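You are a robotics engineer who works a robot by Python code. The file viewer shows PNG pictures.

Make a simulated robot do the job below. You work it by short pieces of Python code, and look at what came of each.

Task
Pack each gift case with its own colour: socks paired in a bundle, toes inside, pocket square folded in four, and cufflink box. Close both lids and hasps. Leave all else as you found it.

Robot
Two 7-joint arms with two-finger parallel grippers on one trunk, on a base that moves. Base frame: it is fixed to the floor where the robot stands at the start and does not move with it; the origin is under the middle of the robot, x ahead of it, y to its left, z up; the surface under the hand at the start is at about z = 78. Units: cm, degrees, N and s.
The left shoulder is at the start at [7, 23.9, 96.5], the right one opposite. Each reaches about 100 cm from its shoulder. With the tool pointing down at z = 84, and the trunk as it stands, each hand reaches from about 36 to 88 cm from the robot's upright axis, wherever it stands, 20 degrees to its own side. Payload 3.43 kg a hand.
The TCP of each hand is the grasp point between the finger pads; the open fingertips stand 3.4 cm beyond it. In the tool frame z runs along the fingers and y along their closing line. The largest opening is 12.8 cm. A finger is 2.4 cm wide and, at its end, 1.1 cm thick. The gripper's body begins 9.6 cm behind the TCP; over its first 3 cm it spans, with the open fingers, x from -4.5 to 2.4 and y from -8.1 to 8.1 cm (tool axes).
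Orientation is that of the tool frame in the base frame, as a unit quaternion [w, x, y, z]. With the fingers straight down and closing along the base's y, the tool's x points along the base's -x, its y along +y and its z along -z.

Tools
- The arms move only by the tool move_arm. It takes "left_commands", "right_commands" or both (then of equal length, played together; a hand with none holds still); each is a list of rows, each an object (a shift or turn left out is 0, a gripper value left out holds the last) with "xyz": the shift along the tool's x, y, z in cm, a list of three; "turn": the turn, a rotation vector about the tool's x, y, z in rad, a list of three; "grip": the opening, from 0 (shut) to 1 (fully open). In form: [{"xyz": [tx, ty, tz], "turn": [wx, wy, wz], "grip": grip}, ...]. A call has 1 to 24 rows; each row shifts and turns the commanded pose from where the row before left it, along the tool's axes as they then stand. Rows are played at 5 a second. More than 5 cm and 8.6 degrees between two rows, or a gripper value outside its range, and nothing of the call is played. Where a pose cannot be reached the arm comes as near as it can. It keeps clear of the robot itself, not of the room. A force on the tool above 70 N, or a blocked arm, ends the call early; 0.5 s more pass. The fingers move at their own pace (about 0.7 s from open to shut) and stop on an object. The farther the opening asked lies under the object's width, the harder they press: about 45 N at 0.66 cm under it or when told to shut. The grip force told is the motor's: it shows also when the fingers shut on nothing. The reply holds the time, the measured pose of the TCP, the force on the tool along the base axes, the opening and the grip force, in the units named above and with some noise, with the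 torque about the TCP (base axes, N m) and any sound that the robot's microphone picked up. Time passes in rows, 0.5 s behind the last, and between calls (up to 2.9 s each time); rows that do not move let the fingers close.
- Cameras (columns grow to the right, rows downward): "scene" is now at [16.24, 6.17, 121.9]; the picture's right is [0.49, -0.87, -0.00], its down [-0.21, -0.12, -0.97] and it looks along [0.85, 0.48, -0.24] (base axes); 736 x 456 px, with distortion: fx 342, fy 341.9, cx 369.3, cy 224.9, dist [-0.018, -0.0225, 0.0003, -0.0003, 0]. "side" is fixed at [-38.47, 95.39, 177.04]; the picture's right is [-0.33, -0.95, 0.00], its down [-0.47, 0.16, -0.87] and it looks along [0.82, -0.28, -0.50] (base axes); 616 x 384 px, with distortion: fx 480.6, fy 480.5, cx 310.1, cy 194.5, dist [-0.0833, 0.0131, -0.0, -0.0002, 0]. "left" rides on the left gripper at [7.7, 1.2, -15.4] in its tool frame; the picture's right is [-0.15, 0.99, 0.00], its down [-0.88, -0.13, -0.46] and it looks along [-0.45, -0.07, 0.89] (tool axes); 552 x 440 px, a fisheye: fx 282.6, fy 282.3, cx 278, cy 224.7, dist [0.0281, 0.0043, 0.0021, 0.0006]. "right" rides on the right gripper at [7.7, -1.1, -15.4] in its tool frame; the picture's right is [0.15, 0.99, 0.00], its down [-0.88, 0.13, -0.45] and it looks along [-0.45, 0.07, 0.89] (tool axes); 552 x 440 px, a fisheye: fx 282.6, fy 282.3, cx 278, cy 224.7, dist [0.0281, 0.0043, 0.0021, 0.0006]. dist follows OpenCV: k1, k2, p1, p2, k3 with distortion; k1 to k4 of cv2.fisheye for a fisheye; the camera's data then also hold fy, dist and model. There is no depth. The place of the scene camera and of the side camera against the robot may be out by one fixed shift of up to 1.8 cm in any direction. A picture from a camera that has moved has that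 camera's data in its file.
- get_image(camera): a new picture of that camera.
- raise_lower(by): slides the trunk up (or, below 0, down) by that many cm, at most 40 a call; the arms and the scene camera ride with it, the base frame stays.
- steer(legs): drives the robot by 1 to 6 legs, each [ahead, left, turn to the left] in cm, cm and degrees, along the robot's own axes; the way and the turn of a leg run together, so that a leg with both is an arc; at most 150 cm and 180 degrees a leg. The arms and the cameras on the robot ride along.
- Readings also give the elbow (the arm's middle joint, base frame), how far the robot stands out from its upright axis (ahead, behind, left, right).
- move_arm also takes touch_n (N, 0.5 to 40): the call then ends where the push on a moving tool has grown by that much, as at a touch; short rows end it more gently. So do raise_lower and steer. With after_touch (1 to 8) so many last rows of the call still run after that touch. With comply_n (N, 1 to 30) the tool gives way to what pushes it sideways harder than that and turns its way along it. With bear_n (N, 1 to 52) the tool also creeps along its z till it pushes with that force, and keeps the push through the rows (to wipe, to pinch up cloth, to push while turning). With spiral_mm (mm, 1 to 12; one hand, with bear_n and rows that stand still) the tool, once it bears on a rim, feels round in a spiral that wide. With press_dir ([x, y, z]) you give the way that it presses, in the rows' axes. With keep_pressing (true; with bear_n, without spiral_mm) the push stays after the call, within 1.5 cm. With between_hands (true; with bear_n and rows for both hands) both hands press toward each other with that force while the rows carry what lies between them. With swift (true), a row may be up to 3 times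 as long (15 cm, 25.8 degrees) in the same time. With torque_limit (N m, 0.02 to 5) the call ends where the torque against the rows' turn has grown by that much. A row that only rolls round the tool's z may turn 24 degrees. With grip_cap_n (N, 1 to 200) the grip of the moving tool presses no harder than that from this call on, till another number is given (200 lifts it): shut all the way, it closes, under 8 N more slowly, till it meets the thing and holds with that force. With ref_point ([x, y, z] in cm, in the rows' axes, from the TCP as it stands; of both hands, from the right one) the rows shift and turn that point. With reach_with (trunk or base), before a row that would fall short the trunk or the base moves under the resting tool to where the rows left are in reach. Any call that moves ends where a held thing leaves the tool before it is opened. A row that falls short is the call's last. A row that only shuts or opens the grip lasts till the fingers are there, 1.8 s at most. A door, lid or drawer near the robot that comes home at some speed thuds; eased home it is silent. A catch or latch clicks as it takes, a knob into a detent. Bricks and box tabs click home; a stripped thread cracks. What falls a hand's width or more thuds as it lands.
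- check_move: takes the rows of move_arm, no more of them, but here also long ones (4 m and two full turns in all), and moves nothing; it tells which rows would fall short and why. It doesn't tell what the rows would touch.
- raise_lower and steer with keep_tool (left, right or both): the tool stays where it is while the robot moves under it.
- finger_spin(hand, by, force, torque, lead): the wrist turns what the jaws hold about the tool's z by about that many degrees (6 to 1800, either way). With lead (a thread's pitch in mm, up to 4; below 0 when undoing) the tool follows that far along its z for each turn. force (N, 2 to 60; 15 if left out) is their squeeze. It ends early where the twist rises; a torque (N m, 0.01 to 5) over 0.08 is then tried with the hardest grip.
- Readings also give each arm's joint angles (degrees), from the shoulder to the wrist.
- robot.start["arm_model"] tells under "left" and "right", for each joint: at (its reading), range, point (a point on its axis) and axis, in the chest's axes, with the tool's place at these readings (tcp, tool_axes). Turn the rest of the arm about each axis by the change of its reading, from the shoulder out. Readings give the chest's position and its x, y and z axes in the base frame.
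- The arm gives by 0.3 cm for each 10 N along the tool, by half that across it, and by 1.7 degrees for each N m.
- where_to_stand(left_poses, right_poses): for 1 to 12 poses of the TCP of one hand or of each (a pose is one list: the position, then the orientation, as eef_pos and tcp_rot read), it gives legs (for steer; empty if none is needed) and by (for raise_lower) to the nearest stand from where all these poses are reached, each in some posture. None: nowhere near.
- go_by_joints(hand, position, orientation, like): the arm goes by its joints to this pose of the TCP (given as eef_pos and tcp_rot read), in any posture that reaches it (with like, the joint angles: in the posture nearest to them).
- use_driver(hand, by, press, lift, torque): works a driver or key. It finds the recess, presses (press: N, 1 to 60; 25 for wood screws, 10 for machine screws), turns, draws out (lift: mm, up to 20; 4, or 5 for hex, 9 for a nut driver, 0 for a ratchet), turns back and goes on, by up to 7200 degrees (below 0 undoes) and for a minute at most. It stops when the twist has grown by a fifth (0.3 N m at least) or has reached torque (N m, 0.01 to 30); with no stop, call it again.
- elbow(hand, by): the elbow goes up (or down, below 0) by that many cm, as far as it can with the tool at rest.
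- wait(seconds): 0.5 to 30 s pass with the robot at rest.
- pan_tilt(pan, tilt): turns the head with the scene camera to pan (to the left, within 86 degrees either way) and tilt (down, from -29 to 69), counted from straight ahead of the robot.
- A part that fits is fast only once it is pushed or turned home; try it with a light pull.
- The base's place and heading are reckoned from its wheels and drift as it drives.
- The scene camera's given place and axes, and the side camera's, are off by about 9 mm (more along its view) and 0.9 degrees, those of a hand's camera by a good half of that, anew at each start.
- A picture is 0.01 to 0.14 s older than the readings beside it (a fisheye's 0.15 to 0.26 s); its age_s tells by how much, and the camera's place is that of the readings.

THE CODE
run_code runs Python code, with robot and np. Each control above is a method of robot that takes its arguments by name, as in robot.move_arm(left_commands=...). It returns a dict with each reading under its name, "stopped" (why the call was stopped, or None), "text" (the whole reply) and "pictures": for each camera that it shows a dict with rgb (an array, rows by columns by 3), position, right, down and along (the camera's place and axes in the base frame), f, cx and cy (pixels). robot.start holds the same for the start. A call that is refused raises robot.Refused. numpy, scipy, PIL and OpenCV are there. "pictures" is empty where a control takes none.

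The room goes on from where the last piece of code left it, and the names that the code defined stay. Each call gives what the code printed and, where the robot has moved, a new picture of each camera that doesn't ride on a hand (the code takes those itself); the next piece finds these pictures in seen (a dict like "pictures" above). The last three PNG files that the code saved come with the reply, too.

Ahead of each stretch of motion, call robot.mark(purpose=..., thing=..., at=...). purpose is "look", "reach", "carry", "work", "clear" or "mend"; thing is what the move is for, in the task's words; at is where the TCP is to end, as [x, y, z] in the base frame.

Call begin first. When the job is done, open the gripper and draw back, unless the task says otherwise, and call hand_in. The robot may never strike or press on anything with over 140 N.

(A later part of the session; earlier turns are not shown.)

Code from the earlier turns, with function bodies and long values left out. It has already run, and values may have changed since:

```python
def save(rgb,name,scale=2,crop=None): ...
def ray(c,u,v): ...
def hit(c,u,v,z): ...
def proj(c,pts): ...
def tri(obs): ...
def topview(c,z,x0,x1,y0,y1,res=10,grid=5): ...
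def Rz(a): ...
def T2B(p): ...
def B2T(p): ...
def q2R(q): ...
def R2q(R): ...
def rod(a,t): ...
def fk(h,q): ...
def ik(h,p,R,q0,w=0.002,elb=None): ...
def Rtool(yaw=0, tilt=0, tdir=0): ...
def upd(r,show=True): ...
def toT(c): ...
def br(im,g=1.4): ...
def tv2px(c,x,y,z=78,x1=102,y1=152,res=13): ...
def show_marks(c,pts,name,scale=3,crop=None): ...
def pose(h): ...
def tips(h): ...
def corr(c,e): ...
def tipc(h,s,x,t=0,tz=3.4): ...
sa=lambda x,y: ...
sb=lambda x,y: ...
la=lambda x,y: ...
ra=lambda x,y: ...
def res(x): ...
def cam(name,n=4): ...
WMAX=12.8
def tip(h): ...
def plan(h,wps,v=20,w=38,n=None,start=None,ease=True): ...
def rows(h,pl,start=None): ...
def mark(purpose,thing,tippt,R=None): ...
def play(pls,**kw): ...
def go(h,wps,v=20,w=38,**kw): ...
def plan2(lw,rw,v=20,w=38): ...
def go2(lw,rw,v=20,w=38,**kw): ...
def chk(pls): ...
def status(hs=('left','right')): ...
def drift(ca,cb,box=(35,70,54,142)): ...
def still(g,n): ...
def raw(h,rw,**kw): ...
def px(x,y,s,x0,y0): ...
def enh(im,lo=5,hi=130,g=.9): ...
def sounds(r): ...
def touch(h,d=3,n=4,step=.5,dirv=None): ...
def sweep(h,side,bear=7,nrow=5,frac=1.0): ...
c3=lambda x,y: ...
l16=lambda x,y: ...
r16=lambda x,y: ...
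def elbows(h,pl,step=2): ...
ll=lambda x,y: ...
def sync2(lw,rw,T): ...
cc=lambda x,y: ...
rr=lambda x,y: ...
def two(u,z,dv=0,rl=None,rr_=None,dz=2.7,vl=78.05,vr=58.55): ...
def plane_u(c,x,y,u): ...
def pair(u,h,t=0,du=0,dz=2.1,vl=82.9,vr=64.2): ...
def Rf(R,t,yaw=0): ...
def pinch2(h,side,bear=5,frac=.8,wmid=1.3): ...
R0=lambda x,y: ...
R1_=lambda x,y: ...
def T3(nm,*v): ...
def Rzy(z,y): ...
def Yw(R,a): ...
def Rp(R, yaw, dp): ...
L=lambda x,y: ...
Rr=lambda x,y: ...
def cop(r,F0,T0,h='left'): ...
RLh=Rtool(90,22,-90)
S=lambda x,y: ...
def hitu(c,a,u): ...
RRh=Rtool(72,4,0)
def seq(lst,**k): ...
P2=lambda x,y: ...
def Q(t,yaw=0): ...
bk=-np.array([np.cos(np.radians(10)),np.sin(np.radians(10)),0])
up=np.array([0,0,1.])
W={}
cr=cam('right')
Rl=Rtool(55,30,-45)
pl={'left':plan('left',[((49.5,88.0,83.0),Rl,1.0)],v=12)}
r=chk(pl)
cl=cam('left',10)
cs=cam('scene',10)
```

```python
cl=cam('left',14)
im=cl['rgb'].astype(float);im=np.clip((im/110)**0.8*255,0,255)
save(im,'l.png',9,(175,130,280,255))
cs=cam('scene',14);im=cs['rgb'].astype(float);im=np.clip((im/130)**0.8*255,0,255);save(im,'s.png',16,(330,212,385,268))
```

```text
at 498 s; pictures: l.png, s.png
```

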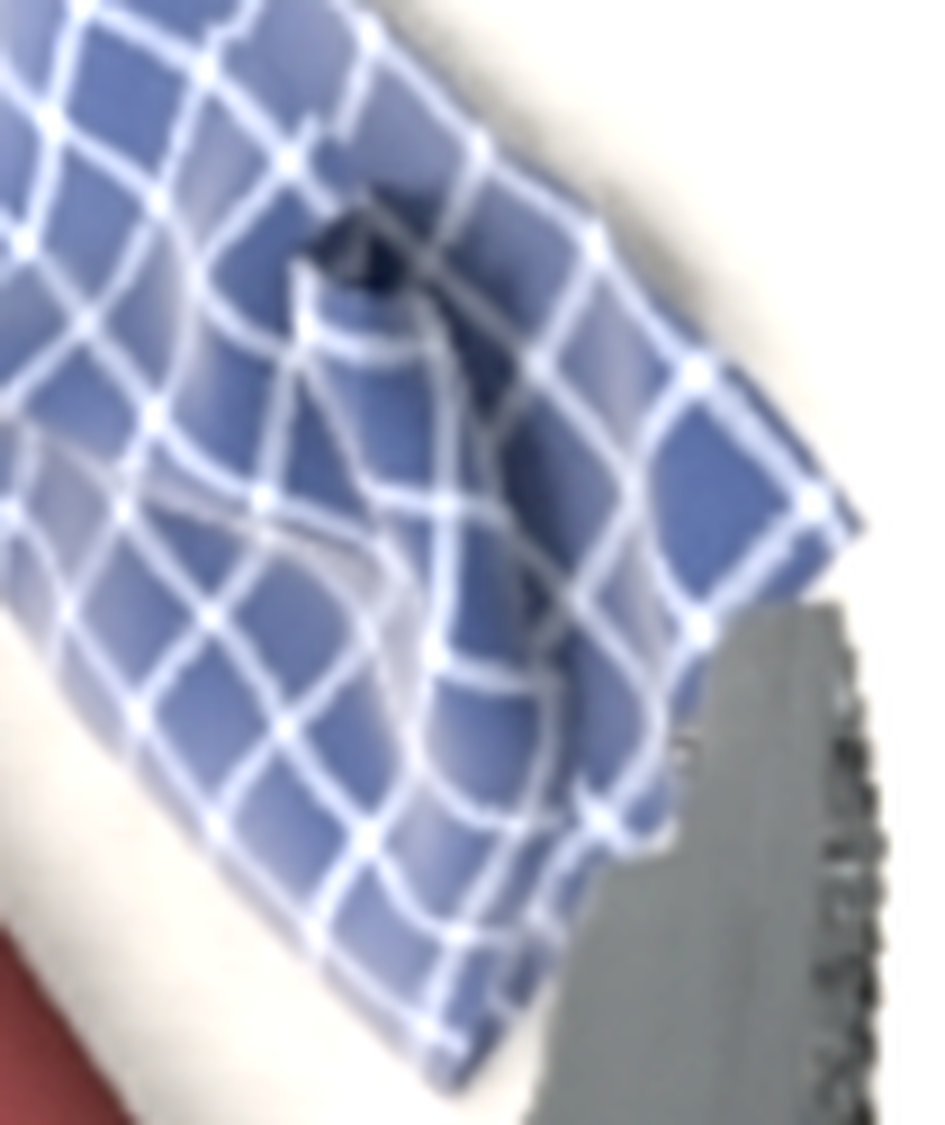

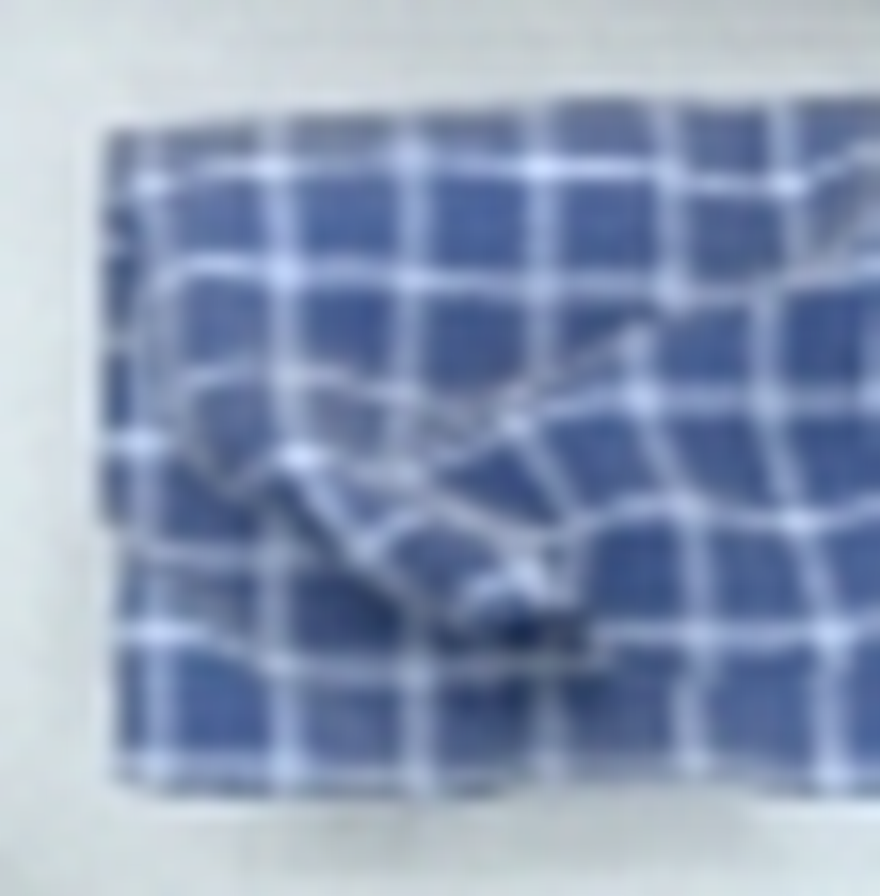

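```python
L=lambda x,y:px(x,y,9,175,130);S2=lambda x,y:px(x,y,16,330,212)
for n,a,b in [('mouth',(305,340),(520,585)),('mid',(445,510),(370,545)),('left',(437,655),(300,455)),('BL',(860,525),(112,790)),('ridge',(262,497),(520,425)),('flat',(365,838),(285,272)),('crL',(455,1090),(105,130))]:
    p,e=tri([(cl,*L(*a)),(cs,*S2(*b))]);print(n,p,np.round(e,2))
print(hit(cl,*L(545,640),78.4),hit(cl,*L(490,420),78.4),hit(cl,*L(520,830),78.6))
```

```text
mouth [55.58 80.29 79.98] [0.15 0.15]
mid [56.46 82.55 78.92] [0.03 0.03]
left [57.64 83.77 79.21] [0.03 0.03]
BL [52.76 85.63 77.62] [0.08 0.08]
ridge [58.79 80.76 78.97] [0.03 0.03]
flat [61.15 84.66 78.67] [0.03 0.03]
crL [64.02 87.94 77.6 ] [0.09 0.09]
[56.89 84.37 78.4 ] [55.61 82.06 78.4 ] [58.86 85.89 78.6 ]
at 498 s; pictures: none, as the robot has not moved
```

```python
Rl=Rtool(59,0,0);c=np.array([56.6,82.0])
mark('mend','blue pocket square',(c[0],c[1],78.75),Rl)
go('left',[((c[0]-1,c[1]+.6,82.5),Rtool(58,4,-45),2.9),((c[0],c[1],80.8),Rl,2.9),((c[0],c[1],78.8),Rl,2.9)],v=12);status(['left'])
cl=cam('left');save(cl['rgb'],'l0.png',4,(170,110,380,280))
raw('left',[{'grip':0.0}]);status(['left'])
cl=cam('left');save(cl['rgb'],'l.png',4,(170,110,380,280))
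```

```text
left tip [56.53 81.91 78.83] z [ 0. -0. -1.] y [-0.85  0.52 -0.  ] w 2.75 g 0.1 F [-0.09 -0.44  0.  ] elb [ 47.94 109.8  123.6 ] q [  86   22 -120   99 -101   60  -41]
base [ 0.7  72.25] -14.0 chest z 128.34 t 499.9 out [63.0, 30.0, 45.0, 48.0]
left tip [56.54 81.9  78.84] z [ 0. -0. -1.] y [-0.85  0.52 -0.  ] w 0.2 g 45.3 F [ 0.12 -0.07  0.3 ] elb [ 47.94 109.8  123.6 ] q [  86   22 -120   99 -101   60  -41]
base [ 0.7  72.25] -14.0 chest z 128.34 t 500.6 out [63.0, 30.0, 45.0, 48.0]
at 501 s; pictures: scene, side, l0.png, l.png
```

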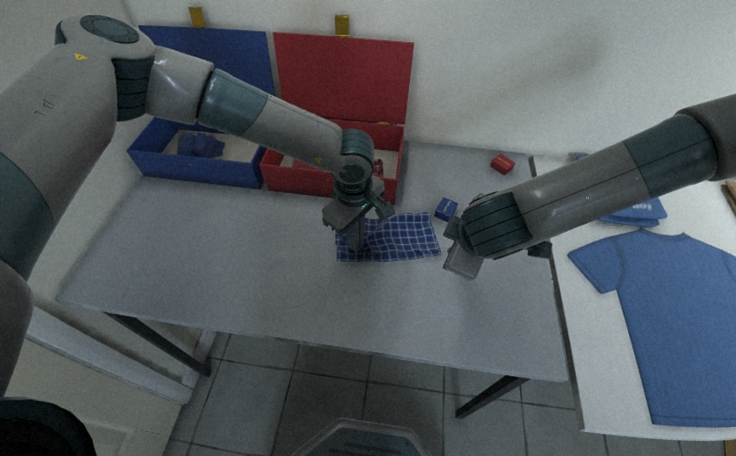

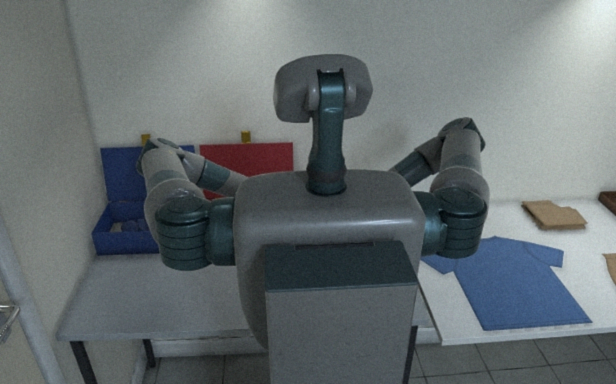

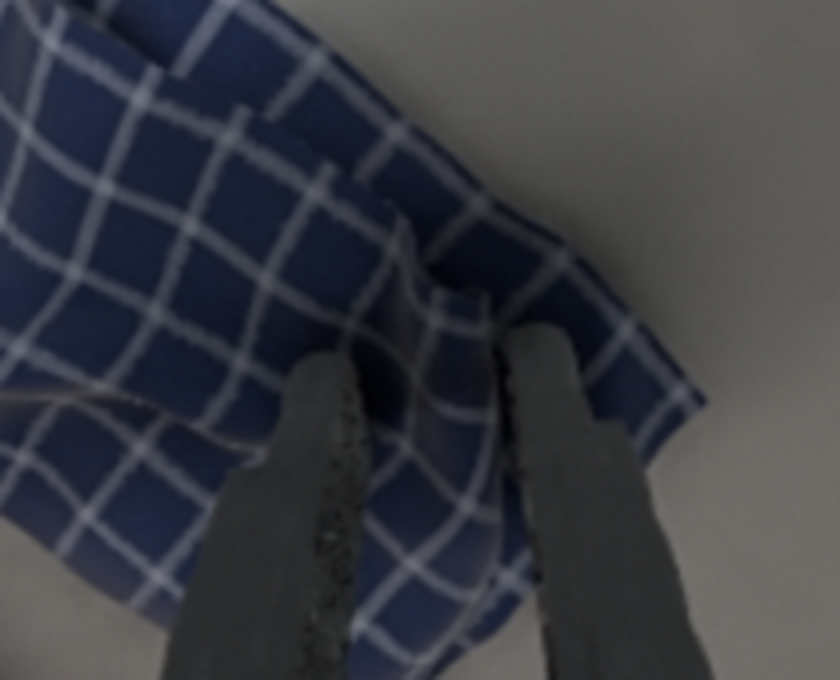

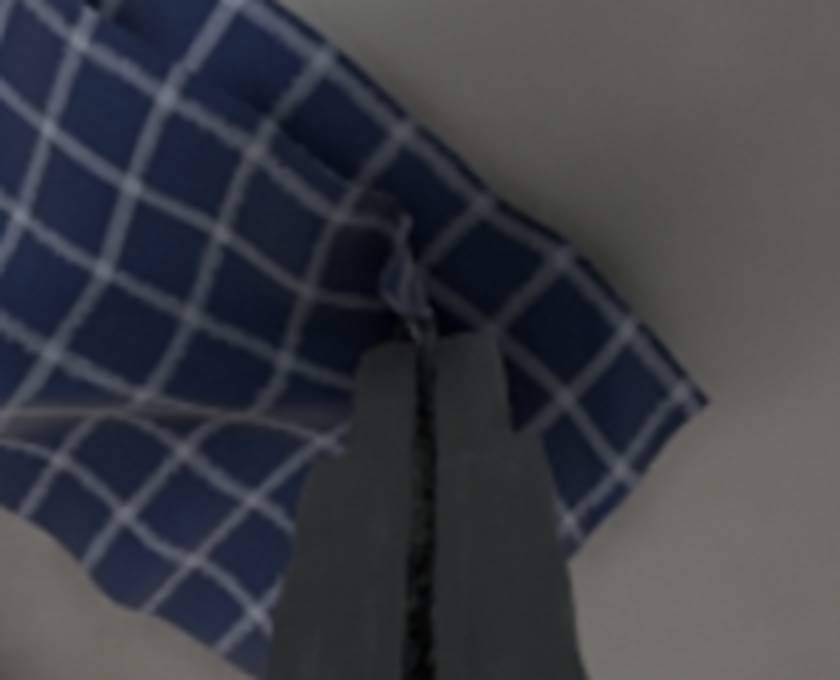

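```python
Rl=Rtool(62,20,152)
pl={'left':plan('left',[((56.2,82.0,80.3),Rtool(60,8,152),None),((55.6,82.0,81.6),Rl,None)],v=6,w=25)};r=chk(pl);print(elbows('left',pl['left'],3).round(0))
if 'every row' in r['text']:
    mark('mend','blue pocket square',(55.6,82,81.6),Rl);play(pl);status(['left'])
cl=cam('left',8);save(cl['rgb'],'l.png',4,(170,110,380,280))
cs=cam('scene',10);save(cs['rgb'],'s.png',8,(325,200,450,275))
```

```text
CHECK every row is in reach
[[  48.  109.  124.    0.   85.   21. -119.   96.  -97.   61.  -44.]
 [  49.  106.  123.    0.   85.   16. -117.   86.  -83.   73.  -52.]
 [  50.  104.  123.    0.   84.   14. -116.   81.  -78.   78.  -55.]]
left tip [55.69 82.19 81.66] z [-0.3   0.16 -0.94] y [-0.83  0.44  0.34] w 0.2 g 44.9 F [-0.7  -0.49 -0.4 ] elb [ 49.41 104.09 123.5 ] q [  85   14 -117   82  -78   77  -54]
base [ 0.7  72.25] -14.0 chest z 128.34 t 503.0 out [69.0, 30.0, 40.0, 48.0]
at 503 s; pictures: scene, side, l.png, s.png
```

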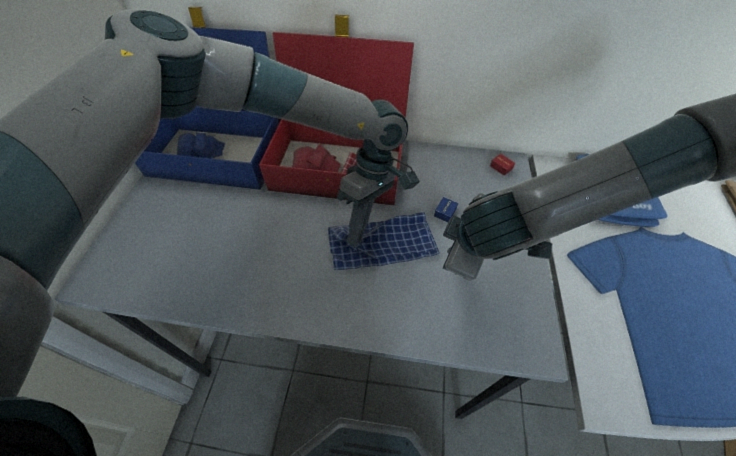

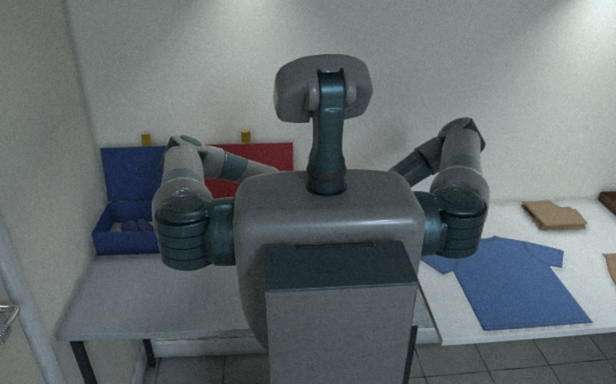

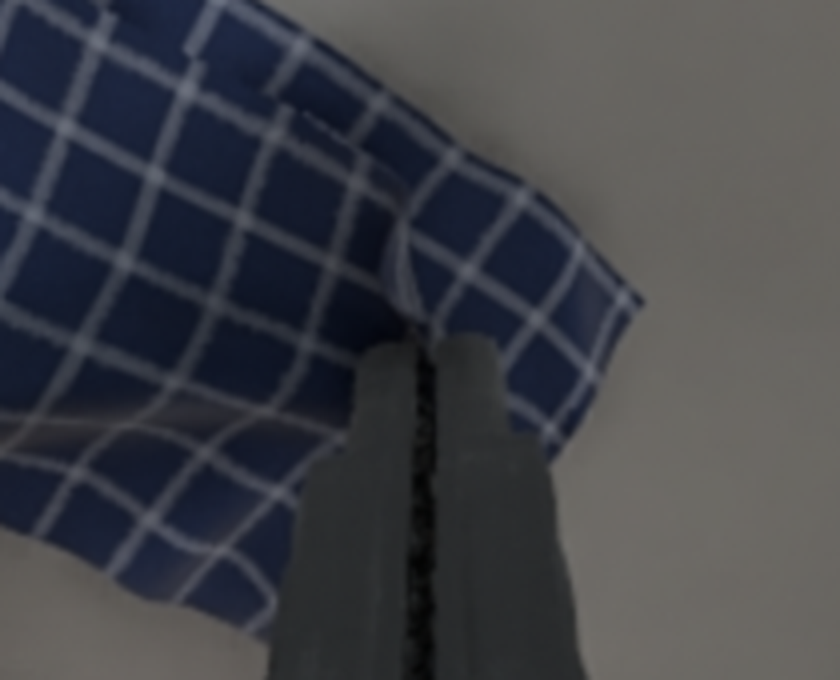

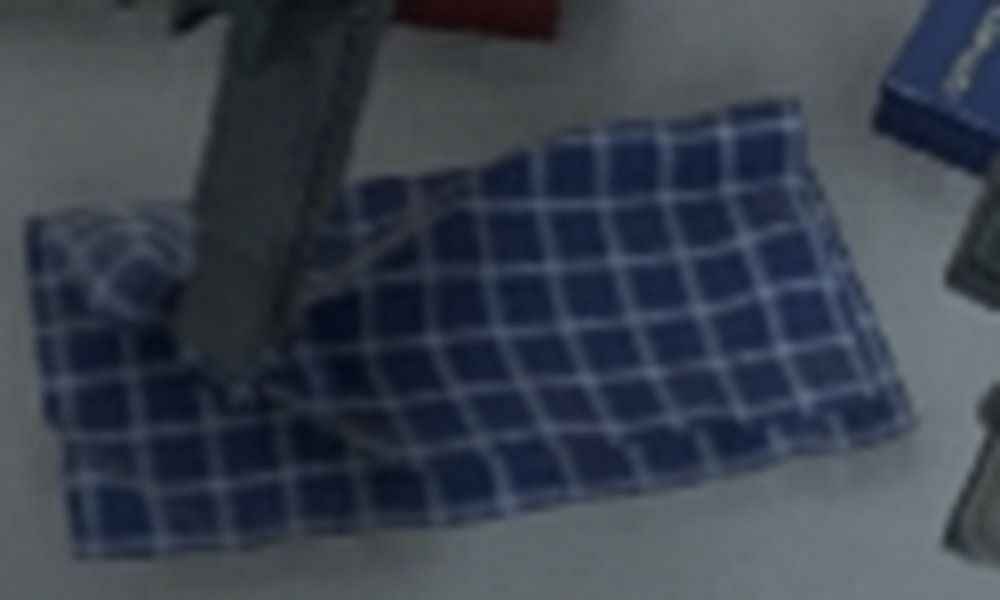

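```python
S8=lambda x,y:px(x,y,8,325,200);L4=lambda x,y:px(x,y,4,170,110)
print('BL',hit(cs,*S8(76,557),78.2),hit(cl,*L4(645,303),78.2),'crL',hit(cs,*S8(27,220),78.4),'BR',hit(cs,*S8(918,428),78.2),'crR',hit(cs,*S8(800,100),78.6))
for td,tl in [(-35,48),(-45,48),(-55,50),(-40,42)]:
    Rl=Rtool(td+90,tl,td)
    pl=plan('left',[((56.0,82.2,81.2),Rtool(58,10,td),None),((56.0,82.4,80.0),Rl,None),((50.5,86,80.5),Rl,None)],v=8,w=35)
    r=chk({'left':pl});print(td,tl);print(elbows('left',pl,4).round(0))
```

```text
BL [50.17 85.49 78.2 ] [50.4  85.74 78.2 ] crL [60.96 89.2  78.4 ] BR [57.83 62.76 78.2 ] crR [68.91 66.7  78.6 ]
CHECK every row is in reach
-35 48
[[  49.  105.  124.    0.   85.   16. -117.   85.  -81.   74.  -53.]
 [  45.  116.  121.    0.   81.   31. -113.  110. -118.   60.  -33.]
 [  35.  124.  111.    0.   59.   44. -101.  121. -164.   53.  -24.]
 [  17.  124.   97.    0.   13.   43.  -50.  126. -164.   53.  -60.]
 [  14.  125.   97.    0.    7.   45.  -45.  129. -164.   53.  -63.]]
CHECK every row is in reach
-45 48
[[  49.  105.  124.    0.   85.   16. -117.   85.  -80.   74.  -53.]
 [  45.  116.  122.    0.   82.   31. -113.  109. -114.   59.  -36.]
 [  37.  124.  115.    0.   66.   44. -106.  119. -152.   46.  -32.]
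 [  27.  128.  107.    0.   42.   52.  -84.  120. -164.   38.  -45.]
 [  22.  130.  107.    0.   32.   56.  -76.  126. -164.   39.  -50.]]
CHECK every row is in reach
-55 50
[[  49.  105.  124.    0.   85.   16. -117.   85.  -81.   74.  -53.]
 [  45.  117.  121.    0.   81.   32. -112.  109. -114.   57.  -39.]
 [  37.  125.  115.    0.   68.   46. -107.  116. -146.   38.  -43.]
 [  31.  128.  112.    0.   56.   53. -100.  116. -162.   23.  -46.]
 [  27.  131.  112.    0.   50.   59.  -97.  121. -164.   23.  -48.]]
CHECK every row is in reach
-40 42
[[  49.  105.  124.    0.   85.   16. -117.   85.  -81.   74.  -53.]
 [  46.  115.  122.    0.   82.   30. -113.  109. -115.   60.  -35.]
 [  37.  123.  114.    0.   66.   43. -106.  119. -156.   49.  -28.]
 [  30.  128.  109.    0.   49.   51.  -91.  125. -164.   48.  -37.]
 [  26.  129.  108.    0.   42.   54.  -84.  128. -164.   49.  -41.]]
at 503 s; pictures: scene, side
```

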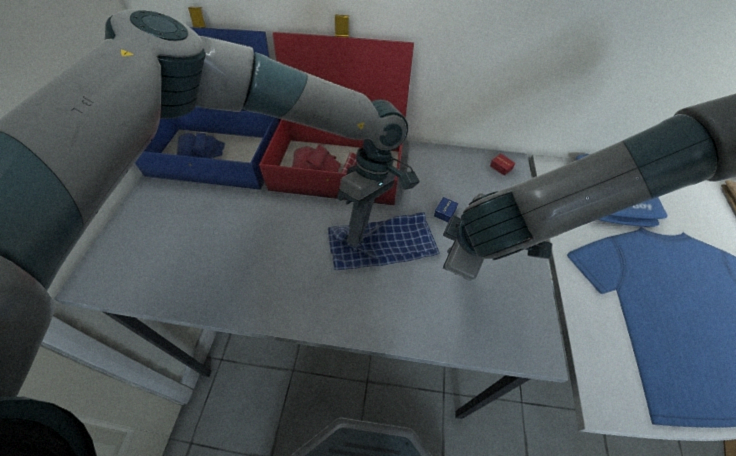

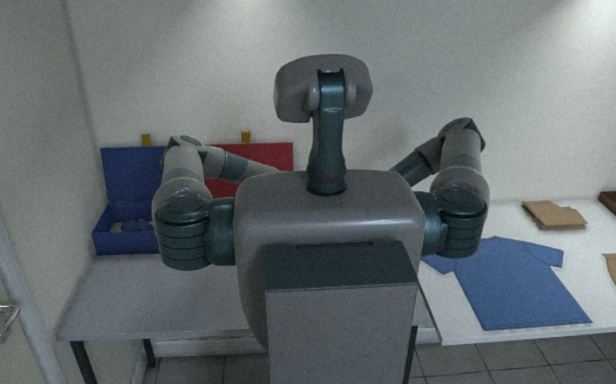

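```python
Rl=Rtool(51,46,-40);out=np.array([np.cos(np.radians(152)),np.sin(np.radians(152)),0])
p1=np.array([55.5,82.4,79.9])
mark('mend','blue pocket square',p1+out*7,Rl)
pl=plan('left',[((55.7,82.3,81.0),Rtool(57,10,-40),None),(p1,Rl,None)],v=8,w=35)
r=chk({'left':pl})
if 'every row' in r['text']:
    play({'left':pl});status(['left'])
cl=cam('left',8);save(cl['rgb'],'l.png',4,(170,110,380,280))
cs=cam('scene',10);save(cs['rgb'],'s.png',8,(305,200,430,285))
```

```text
CHECK every row is in reach
left tip [55.51 82.51 79.85] z [ 0.55 -0.46 -0.7 ] y [-0.55  0.43 -0.72] w 0.2 g 45.3 F [ 1.58 -0.52  0.5 ] elb [ 27.22 125.62 104.2 ] q [  38   47  -77  121 -164   48  -44]
base [ 0.7  72.25] -14.0 chest z 128.43 t 506.2 out [56.0, 30.0, 61.0, 48.0]
at 506 s; pictures: scene, side, l.png, s.png
```

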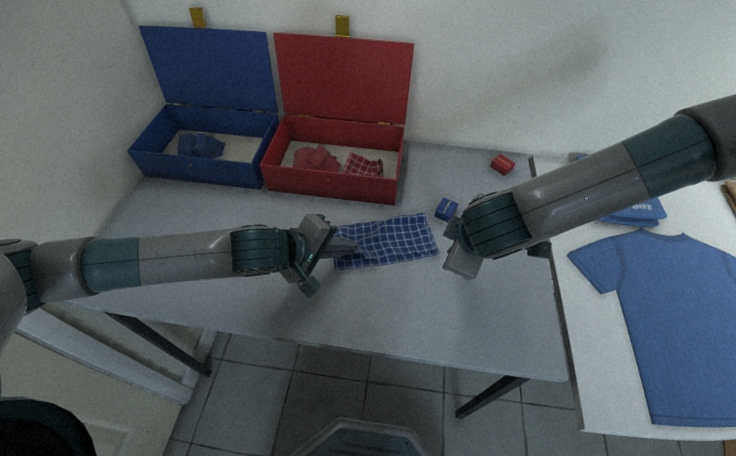

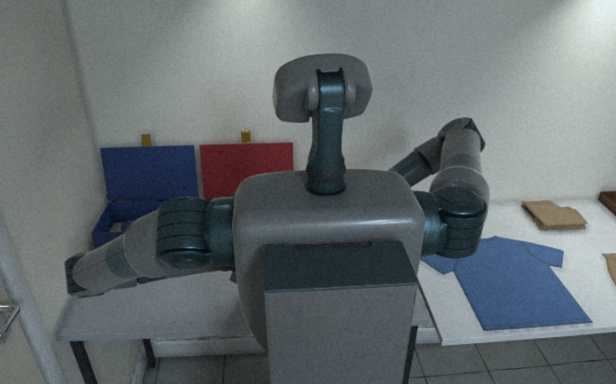

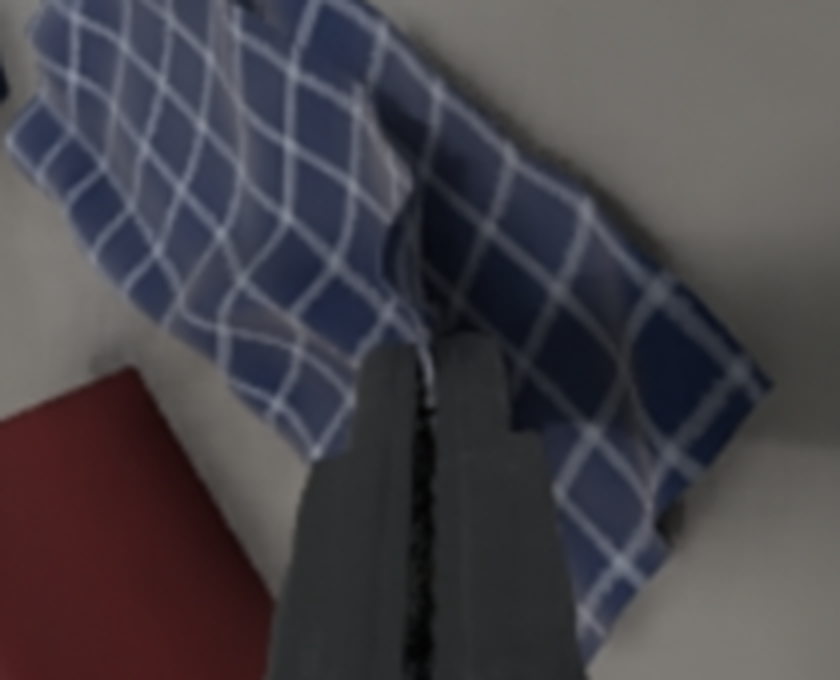

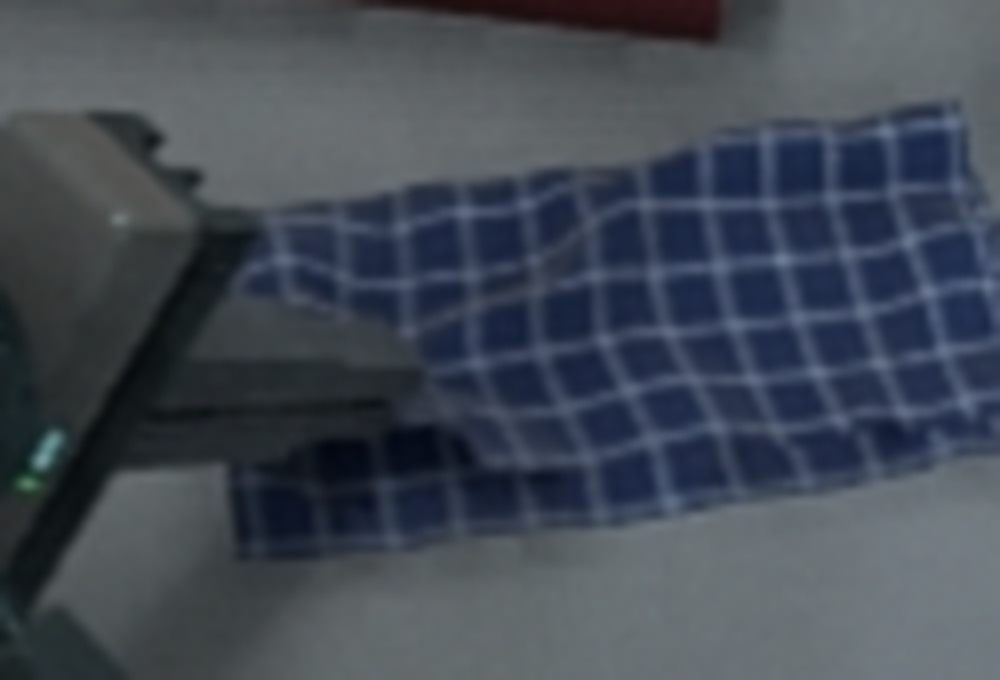

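```python
raw('left',[{'grip':round(0.7/WMAX,3)}]);status(['left'])
cl=cam('left',6);save(cl['rgb'],'l0.png',4,(170,110,380,280))
p,R=tip('left')
go('left',[(p+out*3.0+up*0.3,None,None)],v=4);status(['left'])
cl=cam('left',6);save(cl['rgb'],'l.png',4,(170,110,380,280))
cs=cam('scene',10);save(cs['rgb'],'s.png',8,(305,200,430,285))
```

```text
left tip [55.49 82.31 79.86] z [ 0.55 -0.46 -0.7 ] y [-0.55  0.43 -0.72] w 0.65 g 0.7 F [ 1.   -0.26  0.6 ] elb [ 27.36 125.45 104.1 ] q [  38   47  -77  121 -164   48  -44]
base [ 0.7  72.25] -14.0 chest z 128.43 t 508.0 out [56.0, 30.0, 61.0, 48.0]
left tip [52.86 83.71 80.15] z [ 0.55 -0.46 -0.7 ] y [-0.55  0.43 -0.72] w 0.65 g 0.4 F [ 1.24 -0.4   0.9 ] elb [ 23.84 126.7  103.  ] q [  31   49  -71  125 -164   49  -48]
base [ 0.7  72.25] -14.0 chest z 128.44 t 509.4 out [56.0, 30.0, 62.0, 48.0]
at 509 s; pictures: scene, side, l0.png, l.png, s.png
```

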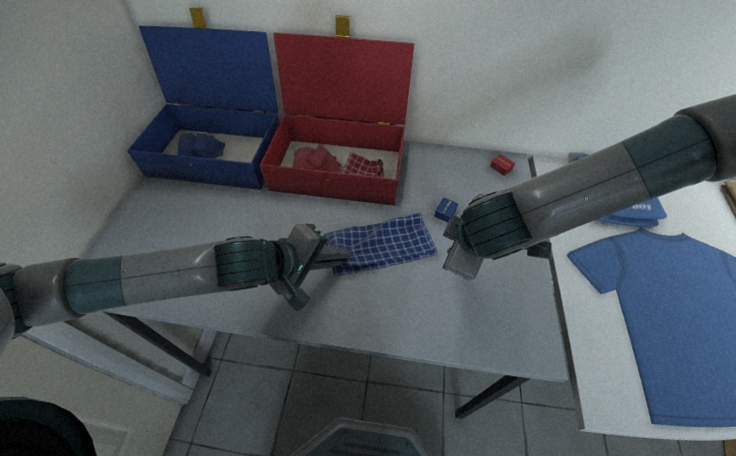

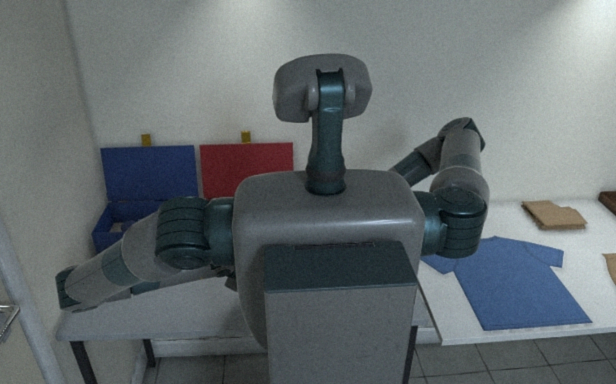

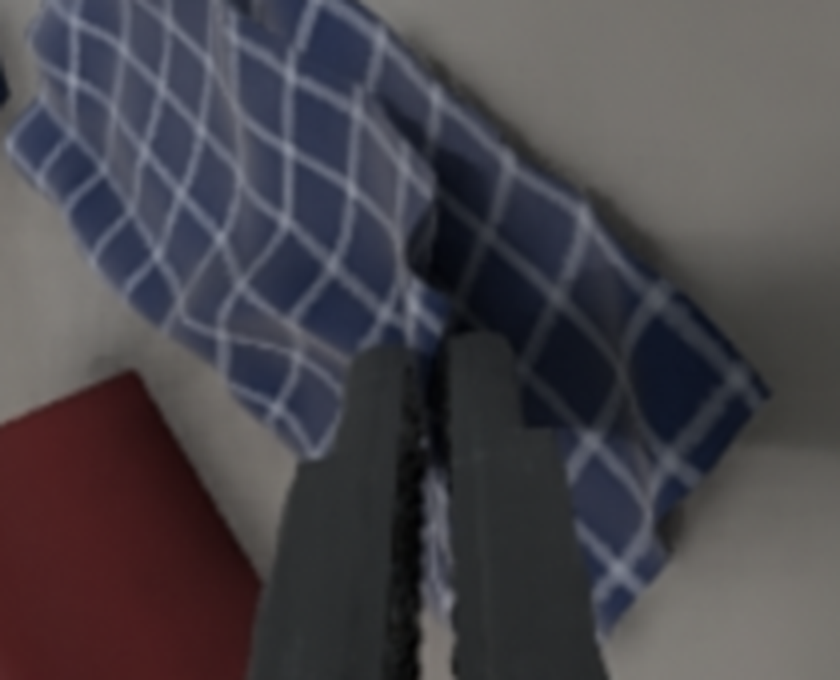

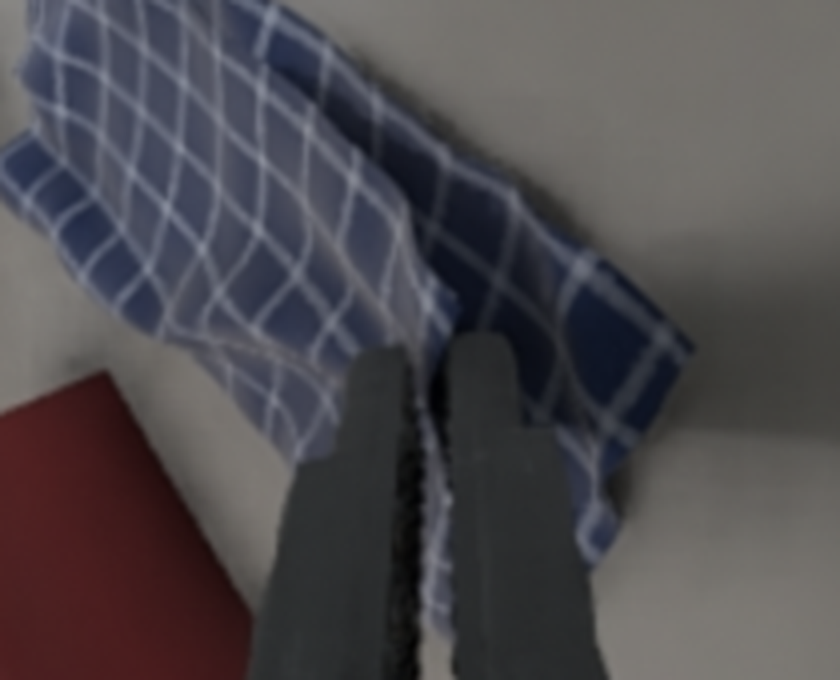

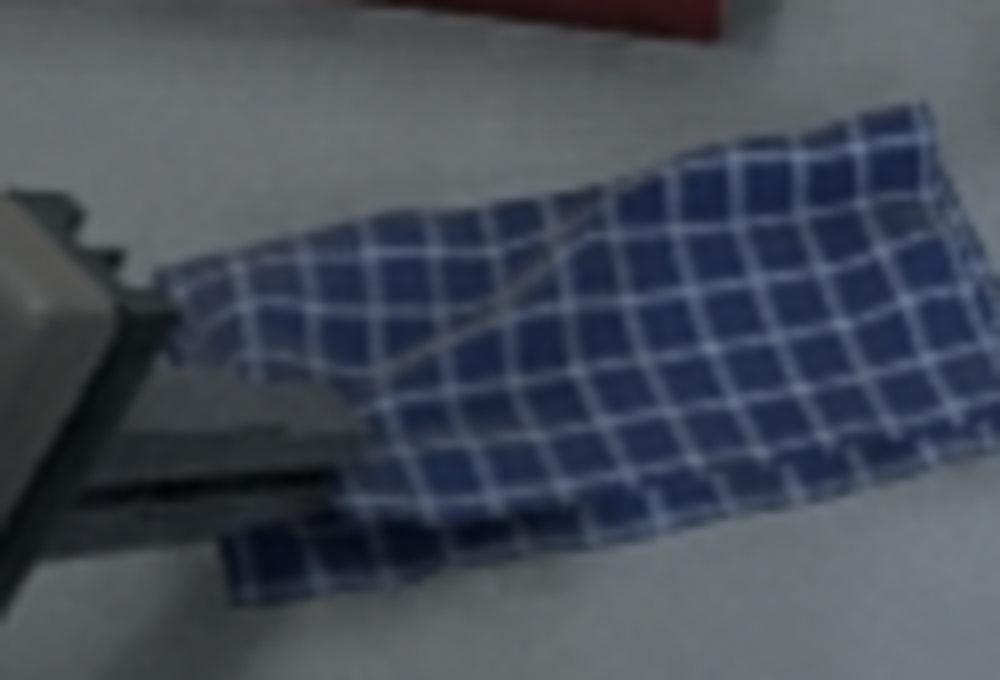

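```python
p,R=tip('left')
raw('left',[{'grip':round(1.1/WMAX,3),'xyz':[0,-0.2,0]}])
cl=cam('left',6);save(cl['rgb'],'l0.png',4,(170,110,380,280))
p,R=tip('left')
go('left',[(p+out*2.5+up*0.1,None,None)],v=4);status(['left'])
cl=cam('left',6);save(cl['rgb'],'l.png',4,(170,110,380,280))
cs=cam('scene',10);save(cs['rgb'],'s.png',8,(305,200,430,285))
```

```text
left tip [50.72 84.83 80.38] z [ 0.55 -0.46 -0.7 ] y [-0.55  0.43 -0.72] w 1.16 g 0.0 F [1.53 0.09 0.6 ] elb [ 20.65 127.43 102.2 ] q [  24   51  -65  128 -164   50  -51]
base [ 0.7  72.25] -14.0 chest z 128.45 t 511.6 out [56.0, 30.0, 63.0, 48.0]
at 512 s; pictures: scene, side, l0.png, l.png, s.png
```

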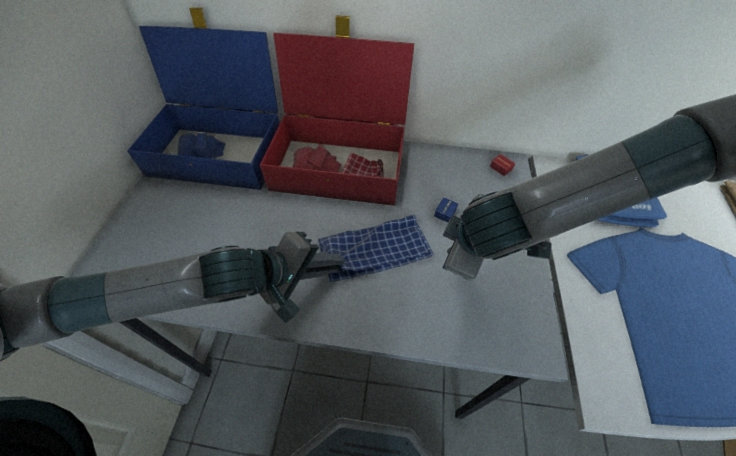

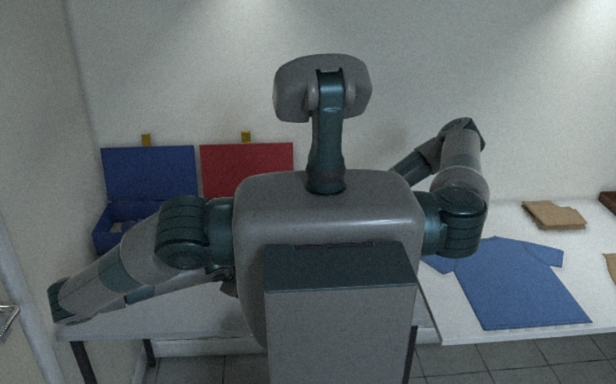

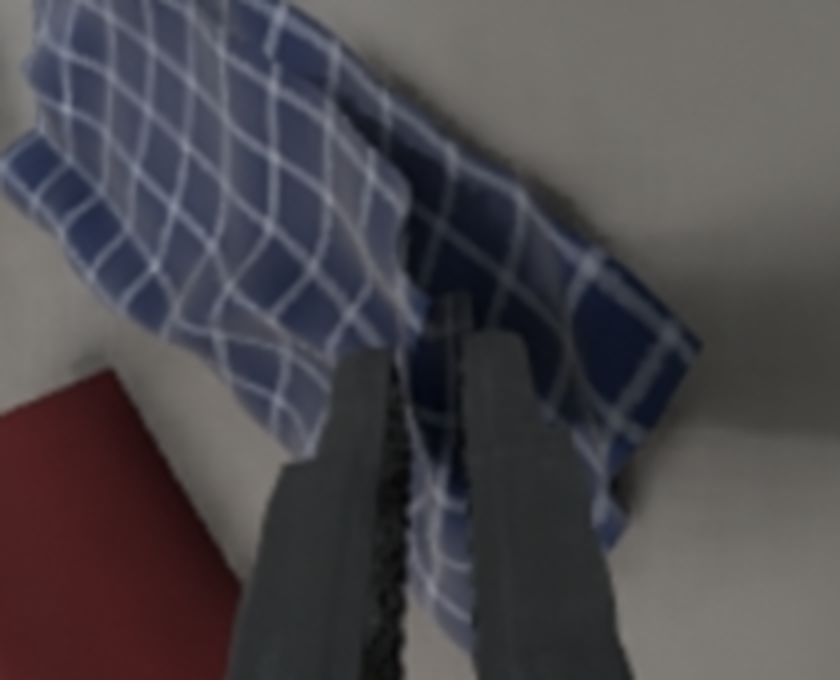

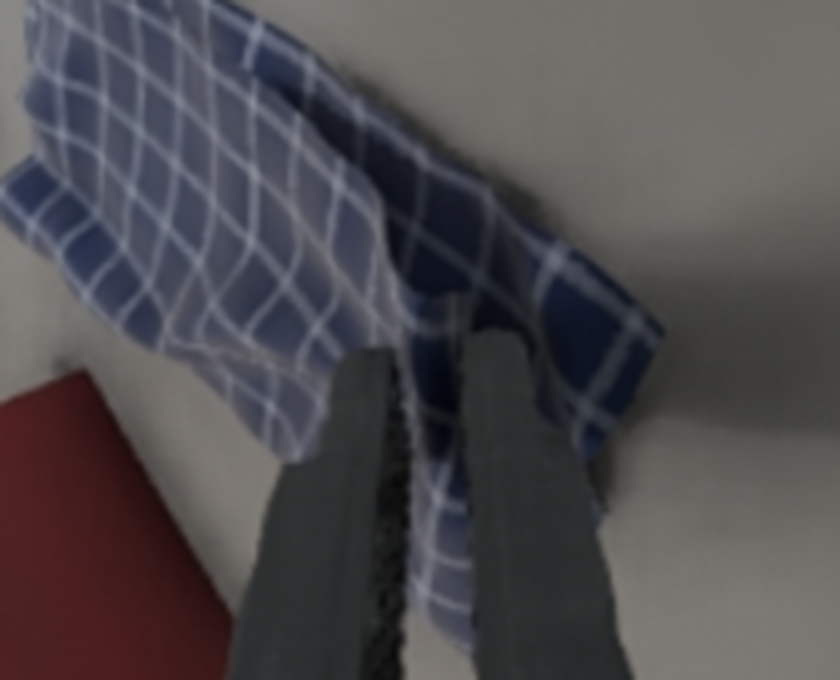

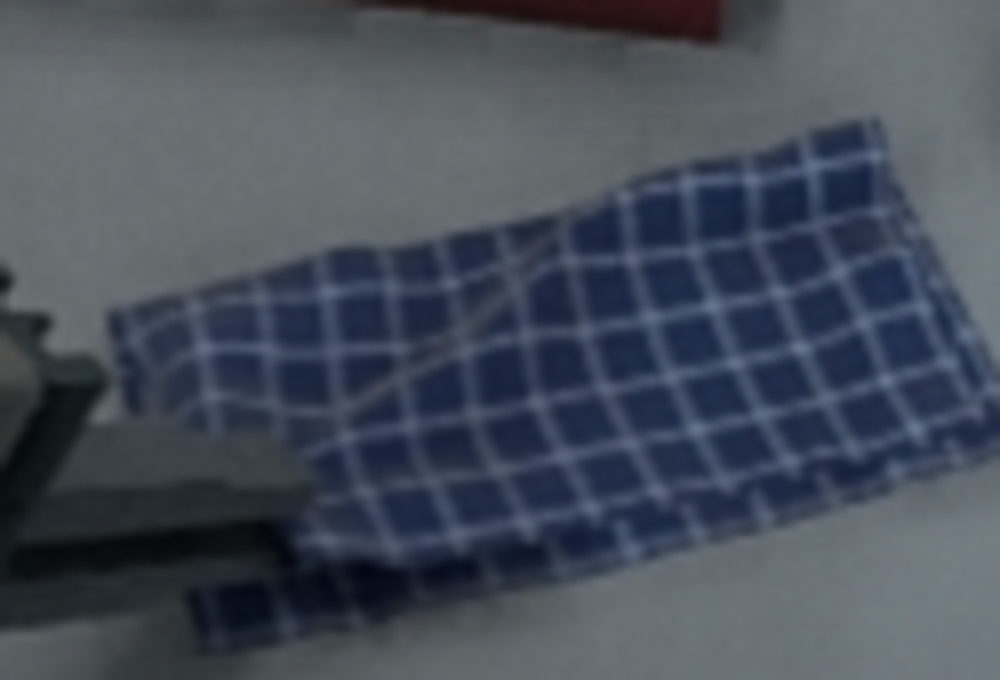

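```python
p,R=tip('left')
go('left',[(p-R[:,1]*1.4,None,4.0)],v=2);status(['left'])
cl=cam('left',6);save(cl['rgb'],'l.png',4,(170,110,380,280))
cs=cam('scene',10);save(cs['rgb'],'s.png',8,(305,200,430,285))
```

```text
left tip [51.5  84.2  81.39] z [ 0.55 -0.46 -0.69] y [-0.54  0.43 -0.72] w 4.05 g 0.1 F [ 1.05 -0.45  0.3 ] elb [ 21.58 127.05 102.1 ] q [  26   50  -65  128 -163   51  -52]
base [ 0.7  72.25] -14.0 chest z 128.45 t 513.0 out [56.0, 30.0, 63.0, 48.0]
at 513 s; pictures: scene, side, l.png, s.png
```

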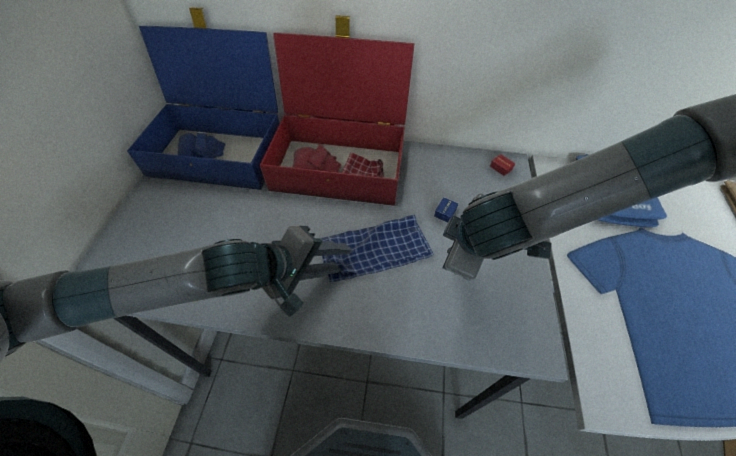

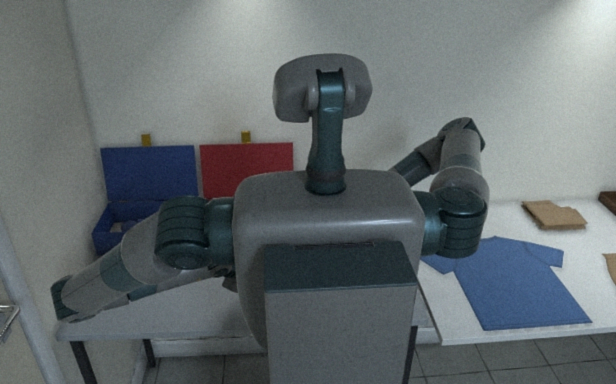

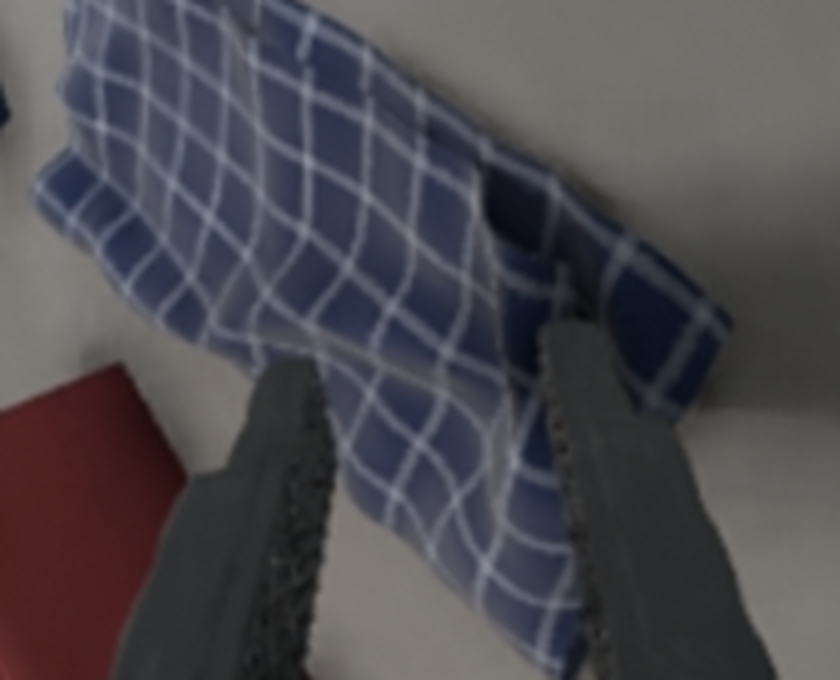

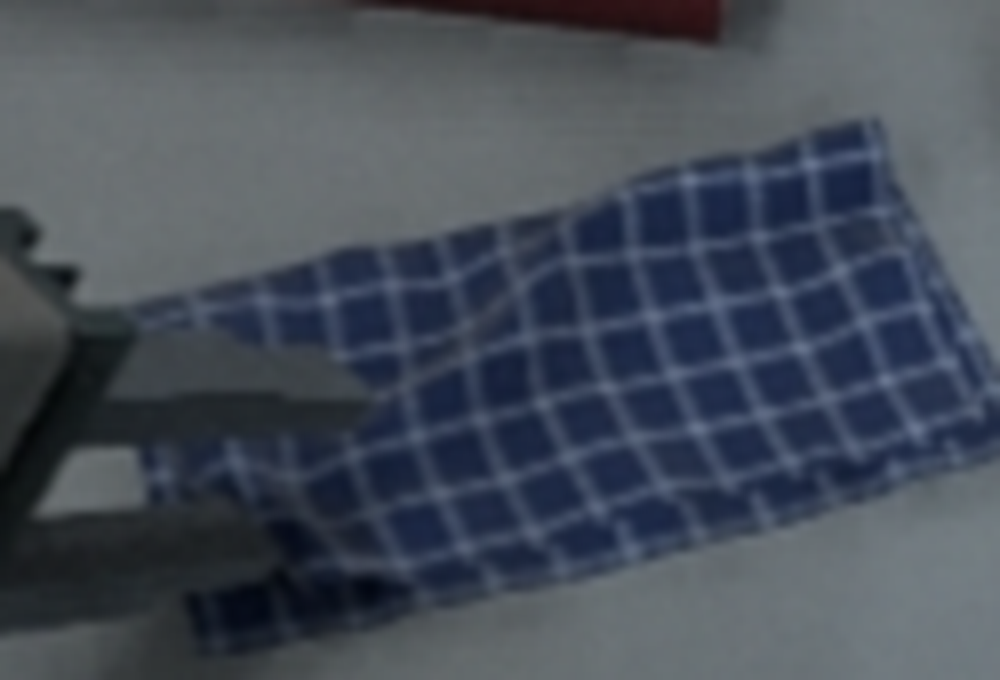

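```python
p,R=tip('left')
go('left',[(p+R[:,2]*0.6+R[:,1]*0.9,None,2.2),(p+R[:,2]*0.6+R[:,1]*1.4,None,1.3)],v=2.5)
cl=cam('left',6);save(cl['rgb'],'l0.png',4,(170,110,380,280))
raw('left',[{'grip':0.0,'xyz':[0,0.3,0]}]);status(['left'])
cl=cam('left',6);save(cl['rgb'],'l.png',4,(170,110,380,280))
cs=cam('scene',10);save(cs['rgb'],'s.png',8,(305,200,430,285))
```

```text
left tip [50.85 84.64 79.8 ] z [ 0.55 -0.46 -0.69] y [-0.55  0.43 -0.72] w 0.0 g 31.4 F [1.43 0.06 1.3 ] elb [ 20.61 127.21 101.8 ] q [  24   50  -65  127 -164   49  -52]
base [ 0.7  72.25] -14.0 chest z 128.45 t 514.9 out [56.0, 30.0, 63.0, 48.0]
at 515 s; pictures: scene, side, l0.png, l.png, s.png
```

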